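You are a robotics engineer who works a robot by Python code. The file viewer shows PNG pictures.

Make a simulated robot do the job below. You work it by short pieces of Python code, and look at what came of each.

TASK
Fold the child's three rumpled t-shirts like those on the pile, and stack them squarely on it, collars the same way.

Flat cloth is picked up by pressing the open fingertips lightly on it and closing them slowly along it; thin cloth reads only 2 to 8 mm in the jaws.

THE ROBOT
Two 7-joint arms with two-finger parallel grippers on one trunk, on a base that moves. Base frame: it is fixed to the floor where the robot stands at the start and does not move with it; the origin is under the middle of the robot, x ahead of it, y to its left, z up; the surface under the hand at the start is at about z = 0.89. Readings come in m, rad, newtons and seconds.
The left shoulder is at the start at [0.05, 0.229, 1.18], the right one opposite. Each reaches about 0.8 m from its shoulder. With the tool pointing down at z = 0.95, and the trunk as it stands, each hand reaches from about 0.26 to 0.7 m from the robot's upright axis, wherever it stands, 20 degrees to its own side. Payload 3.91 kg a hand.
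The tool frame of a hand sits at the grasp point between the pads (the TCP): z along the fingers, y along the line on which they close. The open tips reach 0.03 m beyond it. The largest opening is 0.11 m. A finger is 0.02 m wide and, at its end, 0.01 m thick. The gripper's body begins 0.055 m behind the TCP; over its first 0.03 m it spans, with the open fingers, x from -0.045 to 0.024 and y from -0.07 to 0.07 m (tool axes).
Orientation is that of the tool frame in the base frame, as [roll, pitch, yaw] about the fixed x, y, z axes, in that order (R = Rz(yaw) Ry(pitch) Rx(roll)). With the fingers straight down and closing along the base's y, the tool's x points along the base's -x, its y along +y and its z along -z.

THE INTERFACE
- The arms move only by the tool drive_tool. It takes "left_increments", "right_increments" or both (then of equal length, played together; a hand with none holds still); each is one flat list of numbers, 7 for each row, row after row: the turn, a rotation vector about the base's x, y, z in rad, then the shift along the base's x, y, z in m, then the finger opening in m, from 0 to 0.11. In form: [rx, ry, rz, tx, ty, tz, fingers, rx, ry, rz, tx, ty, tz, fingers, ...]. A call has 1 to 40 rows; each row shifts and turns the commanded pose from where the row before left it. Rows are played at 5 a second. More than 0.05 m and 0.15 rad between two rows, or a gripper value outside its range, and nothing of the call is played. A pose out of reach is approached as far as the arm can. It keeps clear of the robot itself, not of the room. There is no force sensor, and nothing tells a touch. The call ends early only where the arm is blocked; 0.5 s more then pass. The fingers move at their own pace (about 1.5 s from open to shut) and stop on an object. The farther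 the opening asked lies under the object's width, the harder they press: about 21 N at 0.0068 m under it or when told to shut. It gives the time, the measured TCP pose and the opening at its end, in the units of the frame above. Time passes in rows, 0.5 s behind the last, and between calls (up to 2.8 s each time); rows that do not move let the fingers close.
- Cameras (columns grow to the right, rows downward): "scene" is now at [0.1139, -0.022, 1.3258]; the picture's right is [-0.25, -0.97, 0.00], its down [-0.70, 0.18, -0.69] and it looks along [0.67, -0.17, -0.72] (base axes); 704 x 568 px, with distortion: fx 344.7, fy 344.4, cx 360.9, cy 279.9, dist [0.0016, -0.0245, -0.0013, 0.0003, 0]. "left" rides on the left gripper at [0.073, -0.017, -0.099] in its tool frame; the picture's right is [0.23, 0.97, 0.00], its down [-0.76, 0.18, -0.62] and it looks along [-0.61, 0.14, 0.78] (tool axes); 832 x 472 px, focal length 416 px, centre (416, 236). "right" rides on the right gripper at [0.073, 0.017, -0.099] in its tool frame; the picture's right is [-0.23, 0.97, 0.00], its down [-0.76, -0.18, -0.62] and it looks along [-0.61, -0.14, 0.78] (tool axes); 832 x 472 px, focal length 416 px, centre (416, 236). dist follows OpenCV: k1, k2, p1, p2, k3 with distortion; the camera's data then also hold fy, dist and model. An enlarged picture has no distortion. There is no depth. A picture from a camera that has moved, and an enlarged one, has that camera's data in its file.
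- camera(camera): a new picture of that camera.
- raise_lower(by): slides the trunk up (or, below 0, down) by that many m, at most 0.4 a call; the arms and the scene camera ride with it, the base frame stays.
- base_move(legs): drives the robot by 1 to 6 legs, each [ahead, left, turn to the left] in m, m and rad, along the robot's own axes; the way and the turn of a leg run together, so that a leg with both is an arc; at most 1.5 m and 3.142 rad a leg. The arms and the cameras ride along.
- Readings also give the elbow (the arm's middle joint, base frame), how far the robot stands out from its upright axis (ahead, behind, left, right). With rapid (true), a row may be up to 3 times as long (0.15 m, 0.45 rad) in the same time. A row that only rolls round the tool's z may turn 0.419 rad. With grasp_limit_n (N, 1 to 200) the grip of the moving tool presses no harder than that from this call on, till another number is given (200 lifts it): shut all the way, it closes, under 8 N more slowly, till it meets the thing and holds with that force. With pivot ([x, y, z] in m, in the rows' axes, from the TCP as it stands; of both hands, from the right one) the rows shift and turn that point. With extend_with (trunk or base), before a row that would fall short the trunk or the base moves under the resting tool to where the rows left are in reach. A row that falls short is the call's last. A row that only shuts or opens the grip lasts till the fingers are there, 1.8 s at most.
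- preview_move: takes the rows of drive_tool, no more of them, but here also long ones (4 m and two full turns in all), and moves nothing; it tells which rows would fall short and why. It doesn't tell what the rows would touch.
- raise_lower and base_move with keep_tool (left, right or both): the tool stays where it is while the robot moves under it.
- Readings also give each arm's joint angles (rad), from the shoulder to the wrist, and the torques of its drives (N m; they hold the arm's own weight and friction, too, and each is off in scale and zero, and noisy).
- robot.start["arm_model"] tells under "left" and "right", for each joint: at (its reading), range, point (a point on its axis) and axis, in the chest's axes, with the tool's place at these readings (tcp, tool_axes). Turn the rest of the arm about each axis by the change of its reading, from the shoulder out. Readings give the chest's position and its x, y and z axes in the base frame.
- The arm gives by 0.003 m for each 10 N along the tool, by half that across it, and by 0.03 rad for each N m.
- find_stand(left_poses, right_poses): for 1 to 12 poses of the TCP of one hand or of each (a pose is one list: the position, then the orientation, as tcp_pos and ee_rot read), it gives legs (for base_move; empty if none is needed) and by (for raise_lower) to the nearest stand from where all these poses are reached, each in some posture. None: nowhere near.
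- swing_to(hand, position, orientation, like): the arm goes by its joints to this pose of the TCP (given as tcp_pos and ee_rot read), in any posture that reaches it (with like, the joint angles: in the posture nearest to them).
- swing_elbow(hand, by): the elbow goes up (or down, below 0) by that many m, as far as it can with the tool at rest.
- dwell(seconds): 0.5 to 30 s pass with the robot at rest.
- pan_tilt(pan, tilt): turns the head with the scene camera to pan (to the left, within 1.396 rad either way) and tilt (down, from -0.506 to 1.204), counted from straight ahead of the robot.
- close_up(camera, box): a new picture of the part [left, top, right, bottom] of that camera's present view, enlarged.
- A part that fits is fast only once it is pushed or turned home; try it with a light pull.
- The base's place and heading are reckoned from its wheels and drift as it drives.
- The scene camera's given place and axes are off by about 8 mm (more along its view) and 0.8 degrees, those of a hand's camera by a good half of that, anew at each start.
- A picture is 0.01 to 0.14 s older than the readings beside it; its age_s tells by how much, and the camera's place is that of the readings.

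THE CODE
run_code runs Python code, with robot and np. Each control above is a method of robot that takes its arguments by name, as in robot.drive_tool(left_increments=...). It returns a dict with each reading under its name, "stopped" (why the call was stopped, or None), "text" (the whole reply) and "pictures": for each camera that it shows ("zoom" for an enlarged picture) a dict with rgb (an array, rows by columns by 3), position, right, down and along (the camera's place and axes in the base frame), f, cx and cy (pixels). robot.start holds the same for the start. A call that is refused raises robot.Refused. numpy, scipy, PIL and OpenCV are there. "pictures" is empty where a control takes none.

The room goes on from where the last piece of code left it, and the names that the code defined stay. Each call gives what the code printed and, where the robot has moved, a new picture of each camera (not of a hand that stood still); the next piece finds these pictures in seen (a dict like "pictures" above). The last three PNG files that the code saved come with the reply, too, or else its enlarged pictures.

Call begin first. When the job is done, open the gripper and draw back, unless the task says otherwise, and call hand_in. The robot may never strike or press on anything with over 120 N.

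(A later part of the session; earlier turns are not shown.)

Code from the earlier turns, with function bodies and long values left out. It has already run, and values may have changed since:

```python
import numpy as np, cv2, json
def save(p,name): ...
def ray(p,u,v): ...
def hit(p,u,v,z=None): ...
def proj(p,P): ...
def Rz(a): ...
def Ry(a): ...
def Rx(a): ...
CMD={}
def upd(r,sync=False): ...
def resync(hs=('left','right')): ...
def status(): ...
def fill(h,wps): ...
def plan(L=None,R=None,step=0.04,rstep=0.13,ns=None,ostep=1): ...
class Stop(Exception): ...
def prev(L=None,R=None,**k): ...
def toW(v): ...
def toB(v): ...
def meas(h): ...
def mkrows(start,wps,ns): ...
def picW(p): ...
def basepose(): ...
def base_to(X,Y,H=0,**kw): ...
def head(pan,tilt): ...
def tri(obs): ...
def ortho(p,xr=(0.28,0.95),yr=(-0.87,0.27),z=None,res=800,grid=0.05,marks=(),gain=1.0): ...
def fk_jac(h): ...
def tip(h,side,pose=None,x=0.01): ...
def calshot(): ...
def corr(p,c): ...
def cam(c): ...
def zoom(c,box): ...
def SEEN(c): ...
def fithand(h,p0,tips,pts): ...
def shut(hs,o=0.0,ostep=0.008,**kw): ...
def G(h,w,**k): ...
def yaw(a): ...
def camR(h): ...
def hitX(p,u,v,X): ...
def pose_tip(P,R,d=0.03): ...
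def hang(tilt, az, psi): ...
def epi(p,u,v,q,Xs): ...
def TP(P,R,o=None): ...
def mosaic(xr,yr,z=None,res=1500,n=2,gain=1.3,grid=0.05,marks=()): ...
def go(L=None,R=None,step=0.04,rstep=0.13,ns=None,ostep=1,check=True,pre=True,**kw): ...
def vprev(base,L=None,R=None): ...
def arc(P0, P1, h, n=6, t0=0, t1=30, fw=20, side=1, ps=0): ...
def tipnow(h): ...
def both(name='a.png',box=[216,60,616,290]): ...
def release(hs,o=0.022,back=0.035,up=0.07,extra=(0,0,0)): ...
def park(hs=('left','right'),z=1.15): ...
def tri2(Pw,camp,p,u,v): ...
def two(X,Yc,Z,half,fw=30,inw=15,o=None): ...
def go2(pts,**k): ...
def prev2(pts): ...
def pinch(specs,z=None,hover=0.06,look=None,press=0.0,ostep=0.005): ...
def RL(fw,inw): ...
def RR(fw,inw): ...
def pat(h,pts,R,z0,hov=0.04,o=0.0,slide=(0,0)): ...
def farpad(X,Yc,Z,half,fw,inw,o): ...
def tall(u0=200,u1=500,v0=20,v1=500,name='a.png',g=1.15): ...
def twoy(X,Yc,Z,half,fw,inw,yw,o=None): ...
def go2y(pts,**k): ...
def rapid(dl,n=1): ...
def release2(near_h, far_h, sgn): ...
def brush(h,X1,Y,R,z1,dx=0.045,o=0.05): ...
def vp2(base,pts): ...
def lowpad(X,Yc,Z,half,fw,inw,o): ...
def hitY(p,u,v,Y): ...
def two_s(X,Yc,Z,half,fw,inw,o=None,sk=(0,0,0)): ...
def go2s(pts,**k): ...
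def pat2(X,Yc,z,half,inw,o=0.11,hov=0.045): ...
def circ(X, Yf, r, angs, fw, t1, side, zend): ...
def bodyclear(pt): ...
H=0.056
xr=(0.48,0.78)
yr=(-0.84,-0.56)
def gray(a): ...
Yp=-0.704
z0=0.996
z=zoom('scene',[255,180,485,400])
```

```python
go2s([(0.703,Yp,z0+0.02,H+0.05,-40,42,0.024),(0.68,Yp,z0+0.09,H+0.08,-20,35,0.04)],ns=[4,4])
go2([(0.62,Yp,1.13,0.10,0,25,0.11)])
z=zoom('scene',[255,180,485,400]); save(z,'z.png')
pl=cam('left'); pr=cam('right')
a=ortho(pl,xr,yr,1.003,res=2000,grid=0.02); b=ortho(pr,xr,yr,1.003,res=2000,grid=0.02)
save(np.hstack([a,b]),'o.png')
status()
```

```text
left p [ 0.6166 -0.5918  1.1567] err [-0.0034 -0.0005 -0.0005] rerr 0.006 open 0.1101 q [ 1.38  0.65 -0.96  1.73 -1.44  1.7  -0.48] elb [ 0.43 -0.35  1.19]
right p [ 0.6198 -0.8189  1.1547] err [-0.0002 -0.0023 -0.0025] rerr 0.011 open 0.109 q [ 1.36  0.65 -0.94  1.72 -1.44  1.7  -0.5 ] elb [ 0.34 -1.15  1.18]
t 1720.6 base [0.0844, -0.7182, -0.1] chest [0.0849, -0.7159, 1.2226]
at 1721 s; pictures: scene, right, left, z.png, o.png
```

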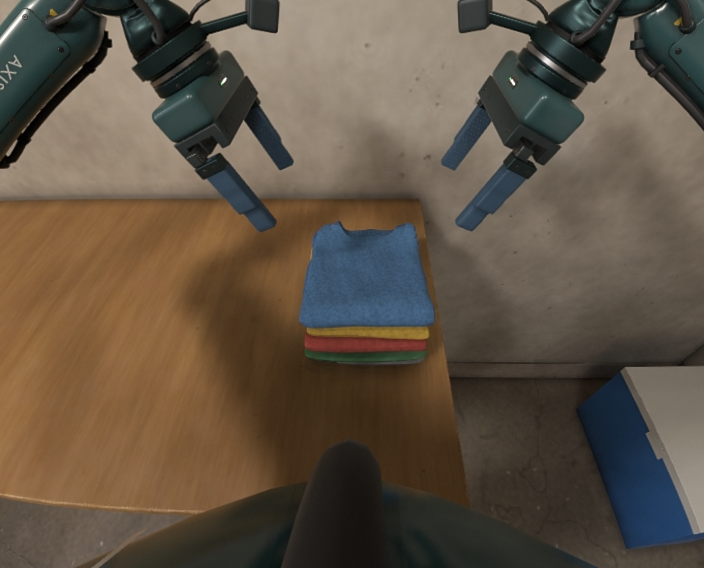

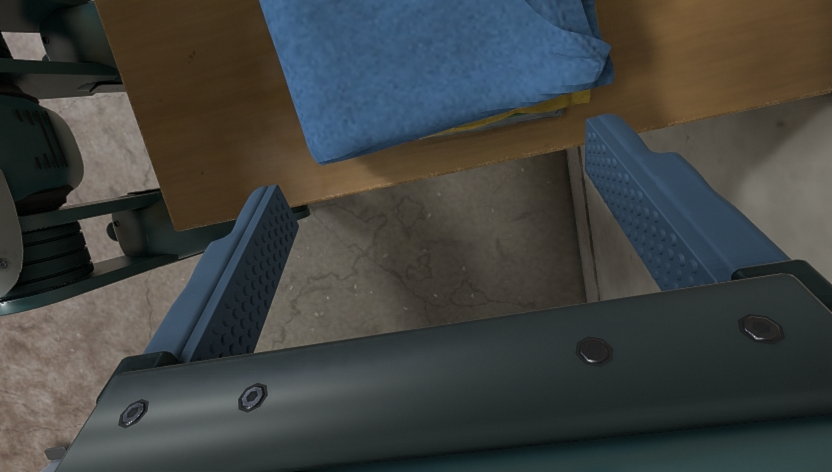

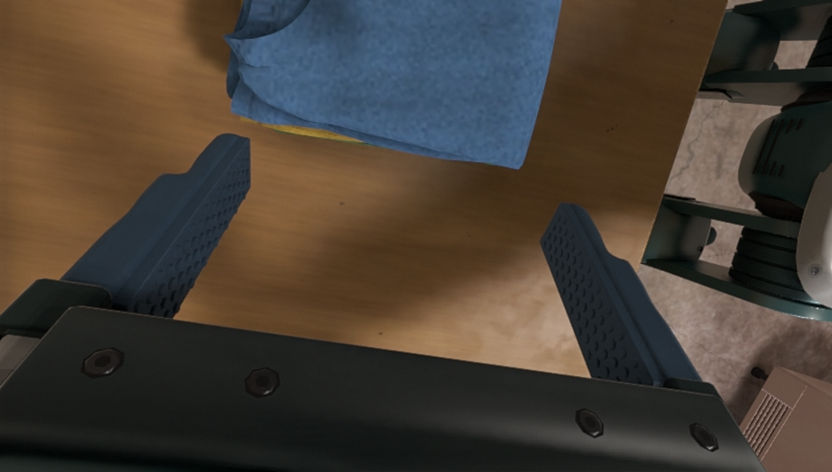

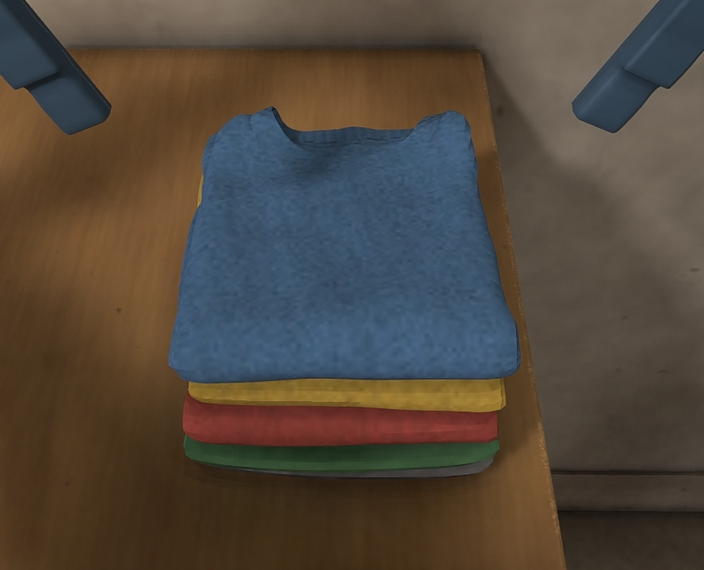

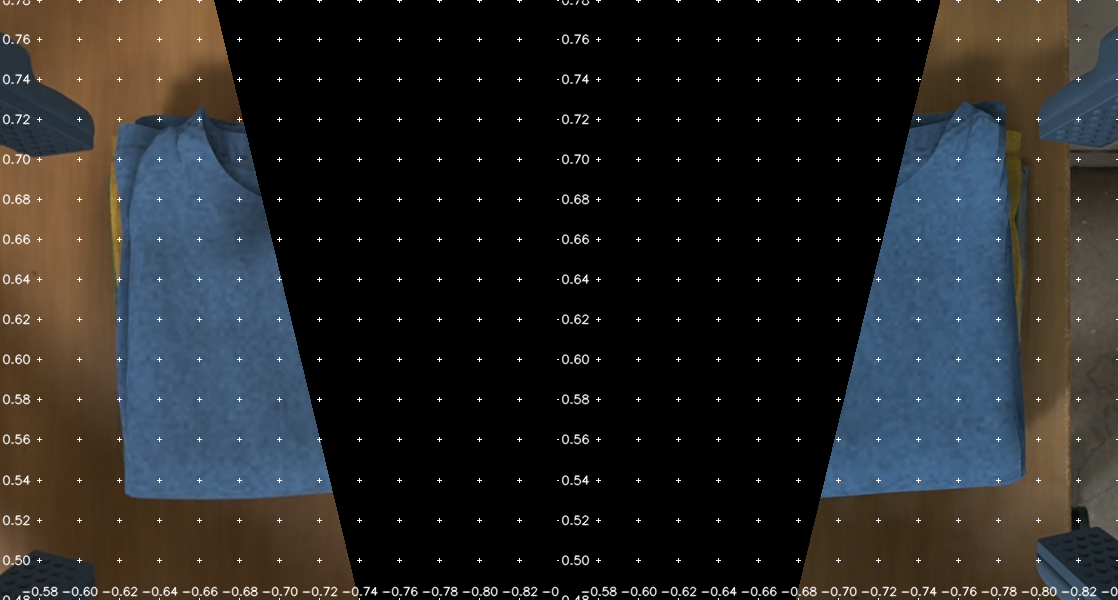

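```python
zp=0.995
pat2(0.607,-0.705,zp,0.06,25)
pat2(0.607,-0.705,zp+0.002,0.024,38)
pat2(0.645,-0.704,zp-0.002,0.06,25)
go2([(0.62,Yp,1.20,0.06,0,42,0.11)])
z=zoom('scene',[255,180,485,400]); save(z,'z.png')
pl=cam('left'); pr=cam('right')
a=ortho(pl,xr,yr,1.003,res=2000,grid=0.02); b=ortho(pr,xr,yr,1.003,res=2000,grid=0.02)
save(np.hstack([a,b]),'o.png')
status()
```

```text
left p [ 0.62   -0.6229  1.2236] err [0.     0.001  0.0013] rerr 0.005 open 0.1101 q [ 1.38  0.61 -0.83  1.67 -1.3   1.58 -0.47] elb [ 0.43 -0.35  1.19]
right p [ 0.6147 -0.7854  1.2201] err [-0.0053 -0.0013 -0.0022] rerr 0.006 open 0.11 q [ 1.36  0.62 -0.81  1.7  -1.31  1.57 -0.46] elb [ 0.35 -1.14  1.18]
t 1731.3 base [0.0845, -0.7182, -0.1] chest [0.0849, -0.7158, 1.2226]
at 1731 s; pictures: scene, right, left, z.png, o.png
```

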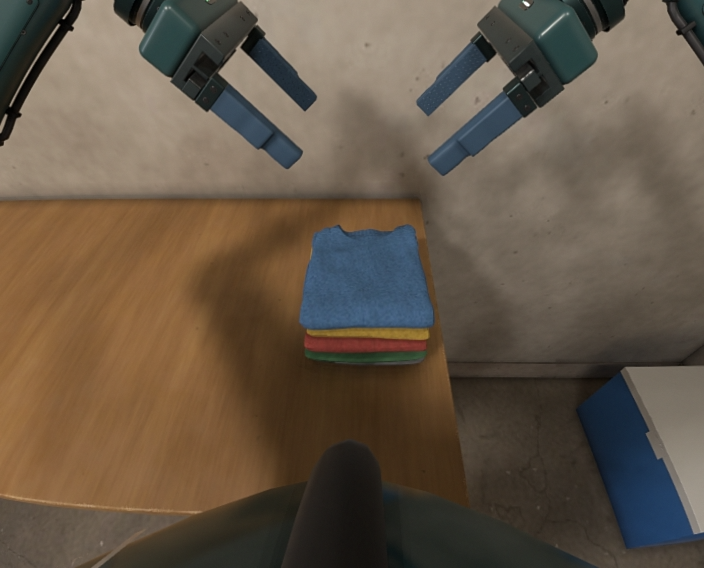

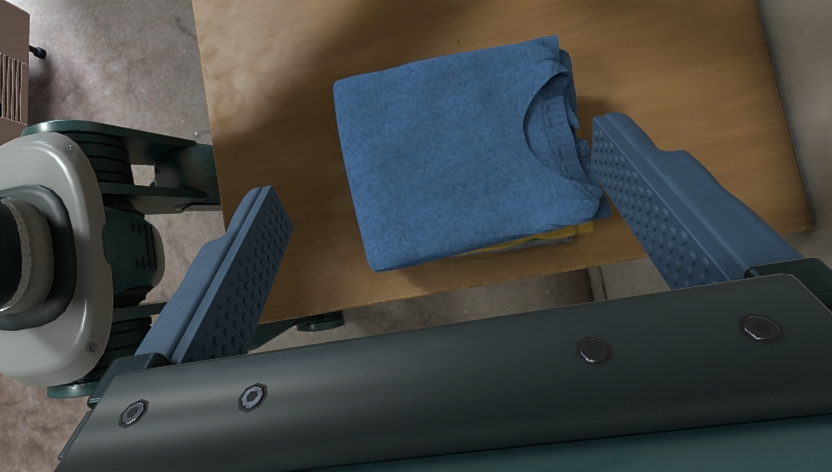

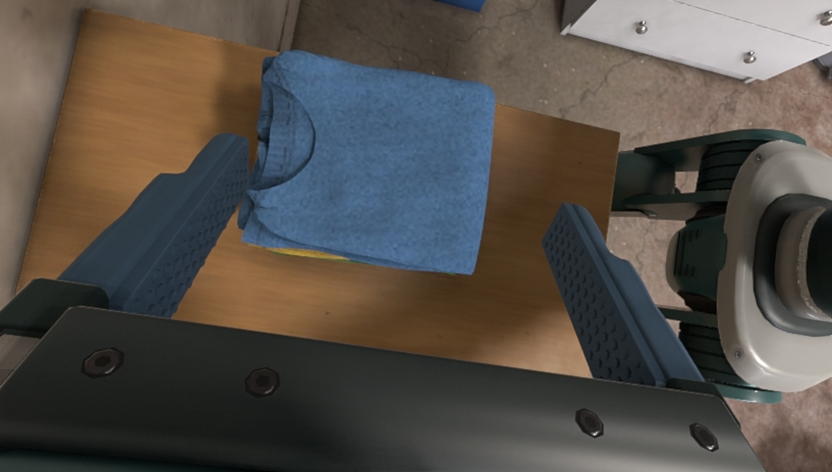

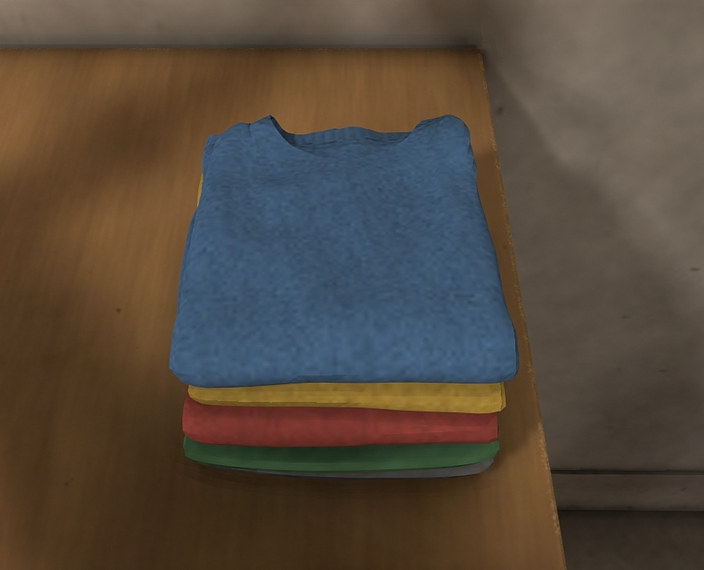

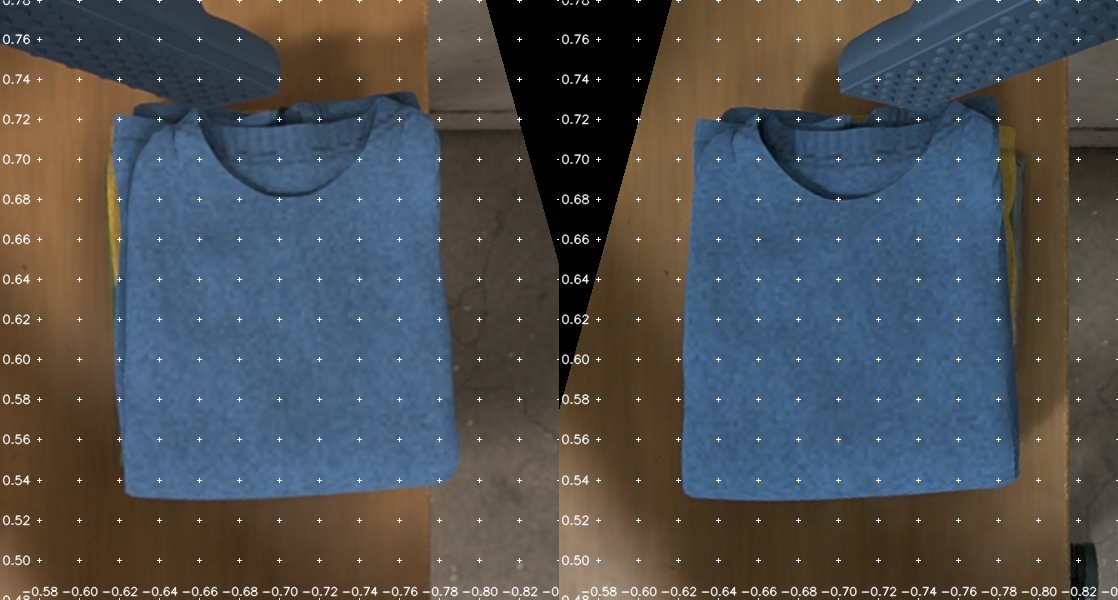

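```python
go2([(0.58,Yp,1.22,0.15,0,30,0.11)])
base_to(-0.02,-0.70,0)
for h in ('left','right'):
    try: upd(robot.swing_elbow(hand=h,by=0.08),True)
    except Exception as e: print(e)
try: park(z=1.2)
except Exception as e: print('park',e)
head(0,0.62)
status()
s=cam('scene'); save(s,'s.png')
c=proj(s,np.array([[0.62,-0.704,0.95]]))[0]; print(c)
z=zoom('scene',[c[0]-80,c[1]-65,c[0]+80,c[1]+65]); save(z,'z.png')
```

```text
base [-0.0213 -0.6958  0.2023] None
left p [ 0.3374 -0.3335  1.2003] err [0.0004 0.001  0.0003] rerr 0.003 open 0.0595 q [ 1.85  1.46 -1.32  1.97 -1.2   1.8  -1.82] elb [ 0.06 -0.17  1.24]
right p [ 0.3396 -1.0546  1.1996] err [ 0.0001 -0.0001 -0.0004] rerr 0.001 open 0.0597 q [ 1.86  1.44 -1.34  1.98 -1.2   1.79 -1.81] elb [-0.04 -1.23  1.24]
t 1741.2 base [-0.0915, -0.6901, -0.097] chest [-0.0914, -0.6921, 1.2251]
[368.7669 313.5903]
at 1741 s; pictures: scene, right, left, s.png, z.png
```

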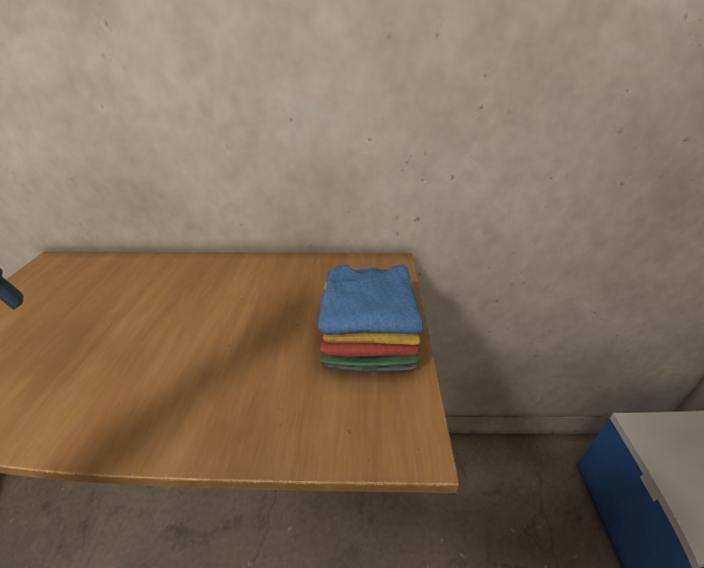

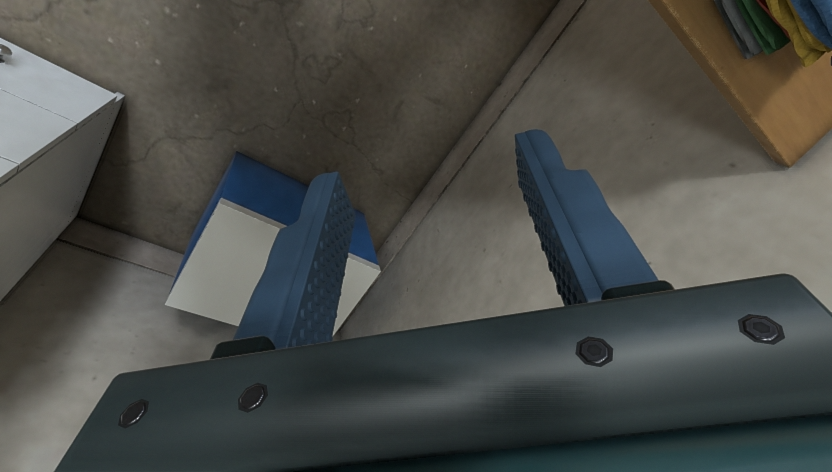

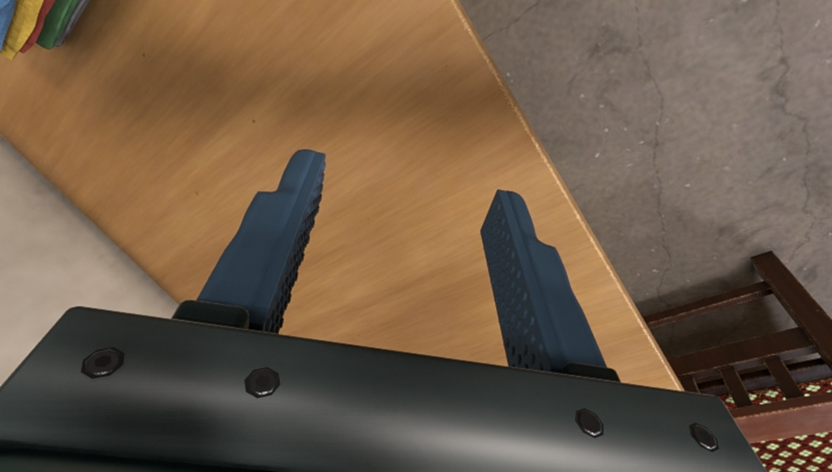

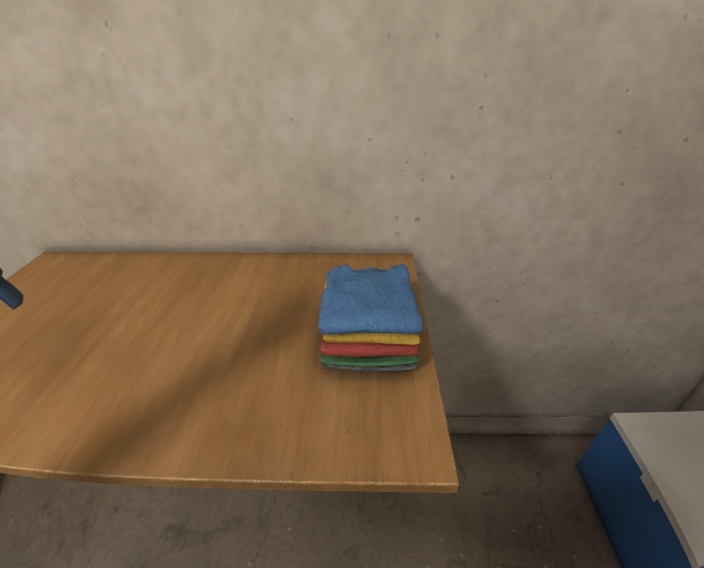

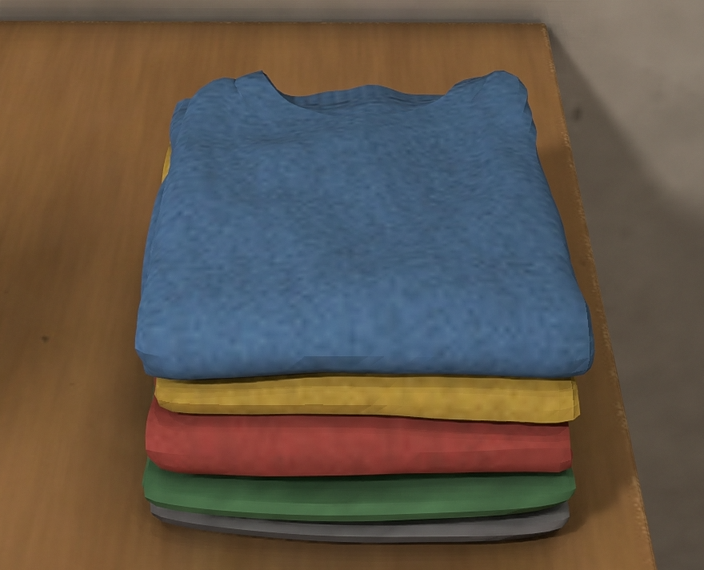

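```python
go(L=[(CMD['left'][0],CMD['left'][1],0.11)],R=[(CMD['right'][0],CMD['right'][1],0.11)])
base_to(-0.08,-0.10,0)
head(-0.55,0.55)
upd(robot.dwell(seconds=8))
s=cam('scene'); save(s,'s.png')
c=proj(s,np.array([[0.62,-0.704,0.95]]))[0]; print(c)
z=zoom('scene',[c[0]-70,c[1]-56,c[0]+70,c[1]+56]); save(z,'z.png')
status()
```

```text
base [-0.0752 -0.1062 -0.3706] None
[424.6693 271.8336]
left p [0.2867 0.2533 1.2013] err [ 0.0001  0.0003 -0.0001] rerr 0.000 open 0.1099 q [ 1.85  1.46 -1.32  1.97 -1.2   1.8  -1.82] elb [0.07 0.42 1.24]
right p [ 0.2821 -0.4671  1.2014] err [0.0002 0.0003 0.    ] rerr 0.000 open 0.1099 q [ 1.86  1.44 -1.34  1.98 -1.2   1.79 -1.8 ] elb [-0.04 -0.64  1.24]
t 1757.2 base [-0.0855, -0.098, -0.107] chest [-0.0868, -0.1001, 1.226]
at 1757 s; pictures: scene, right, left, s.png, z.png
```

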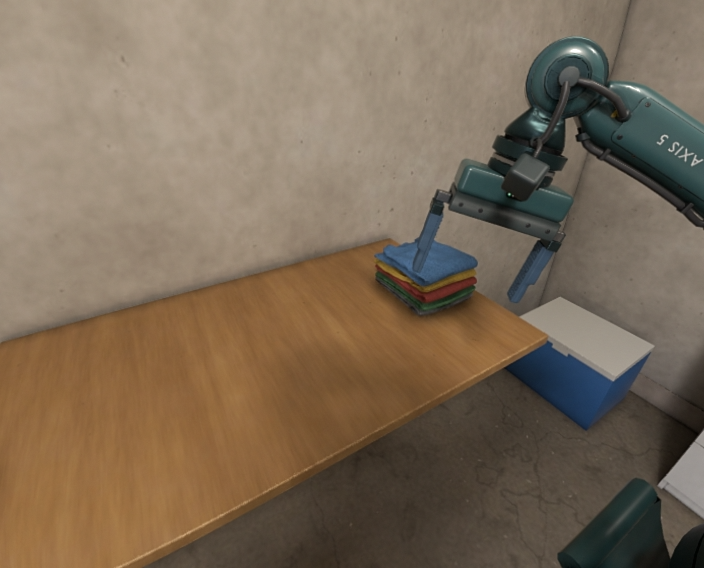

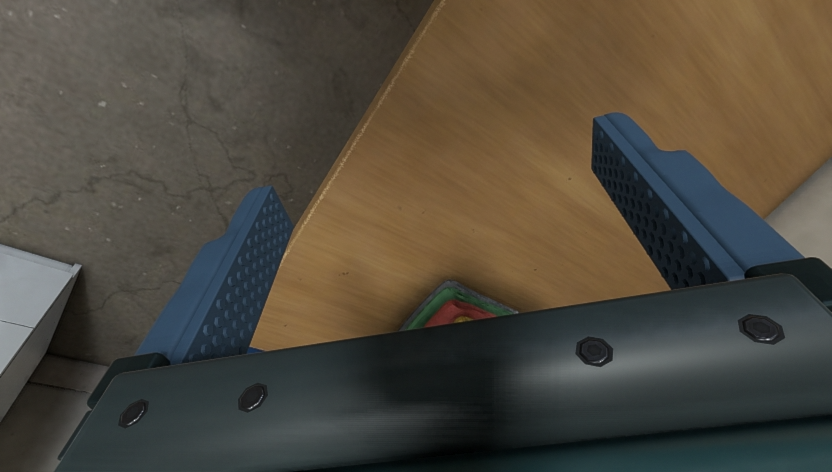

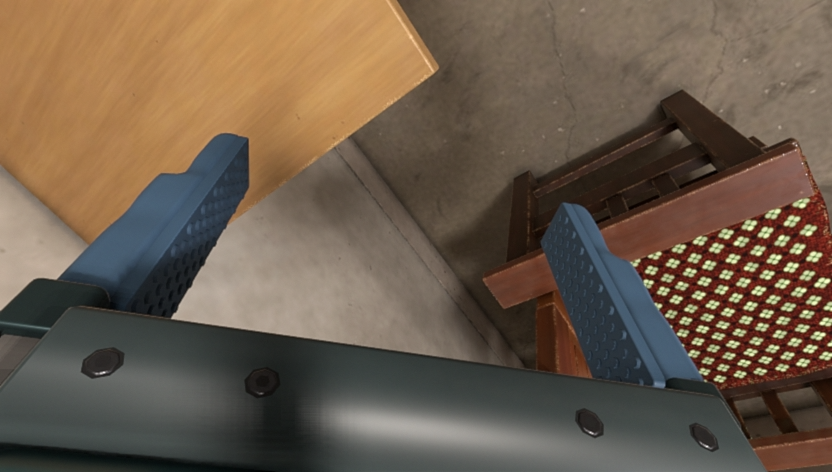

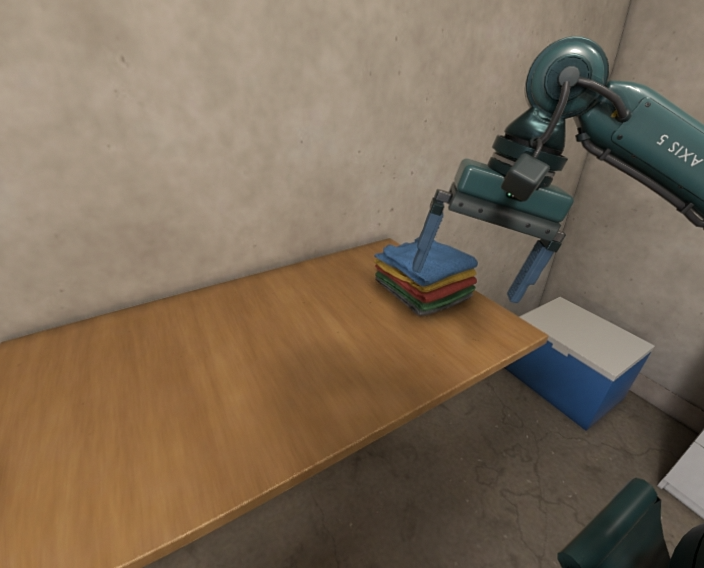

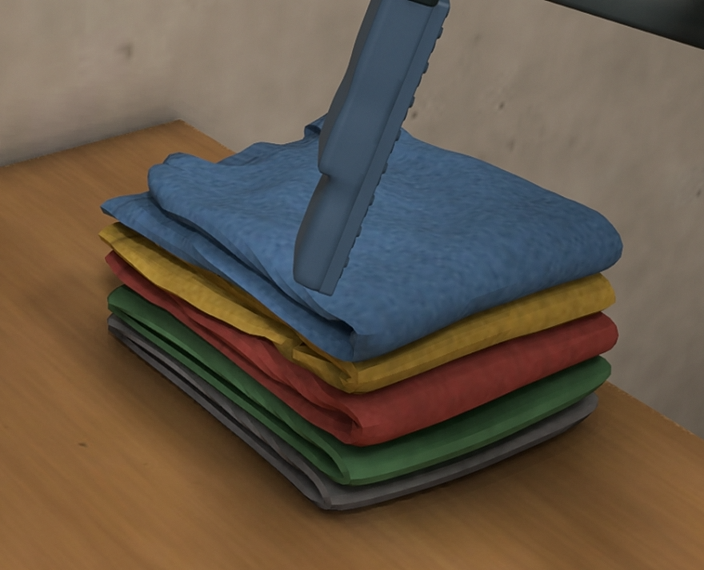

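Request:
hand_in()

```text
Handed in.
```

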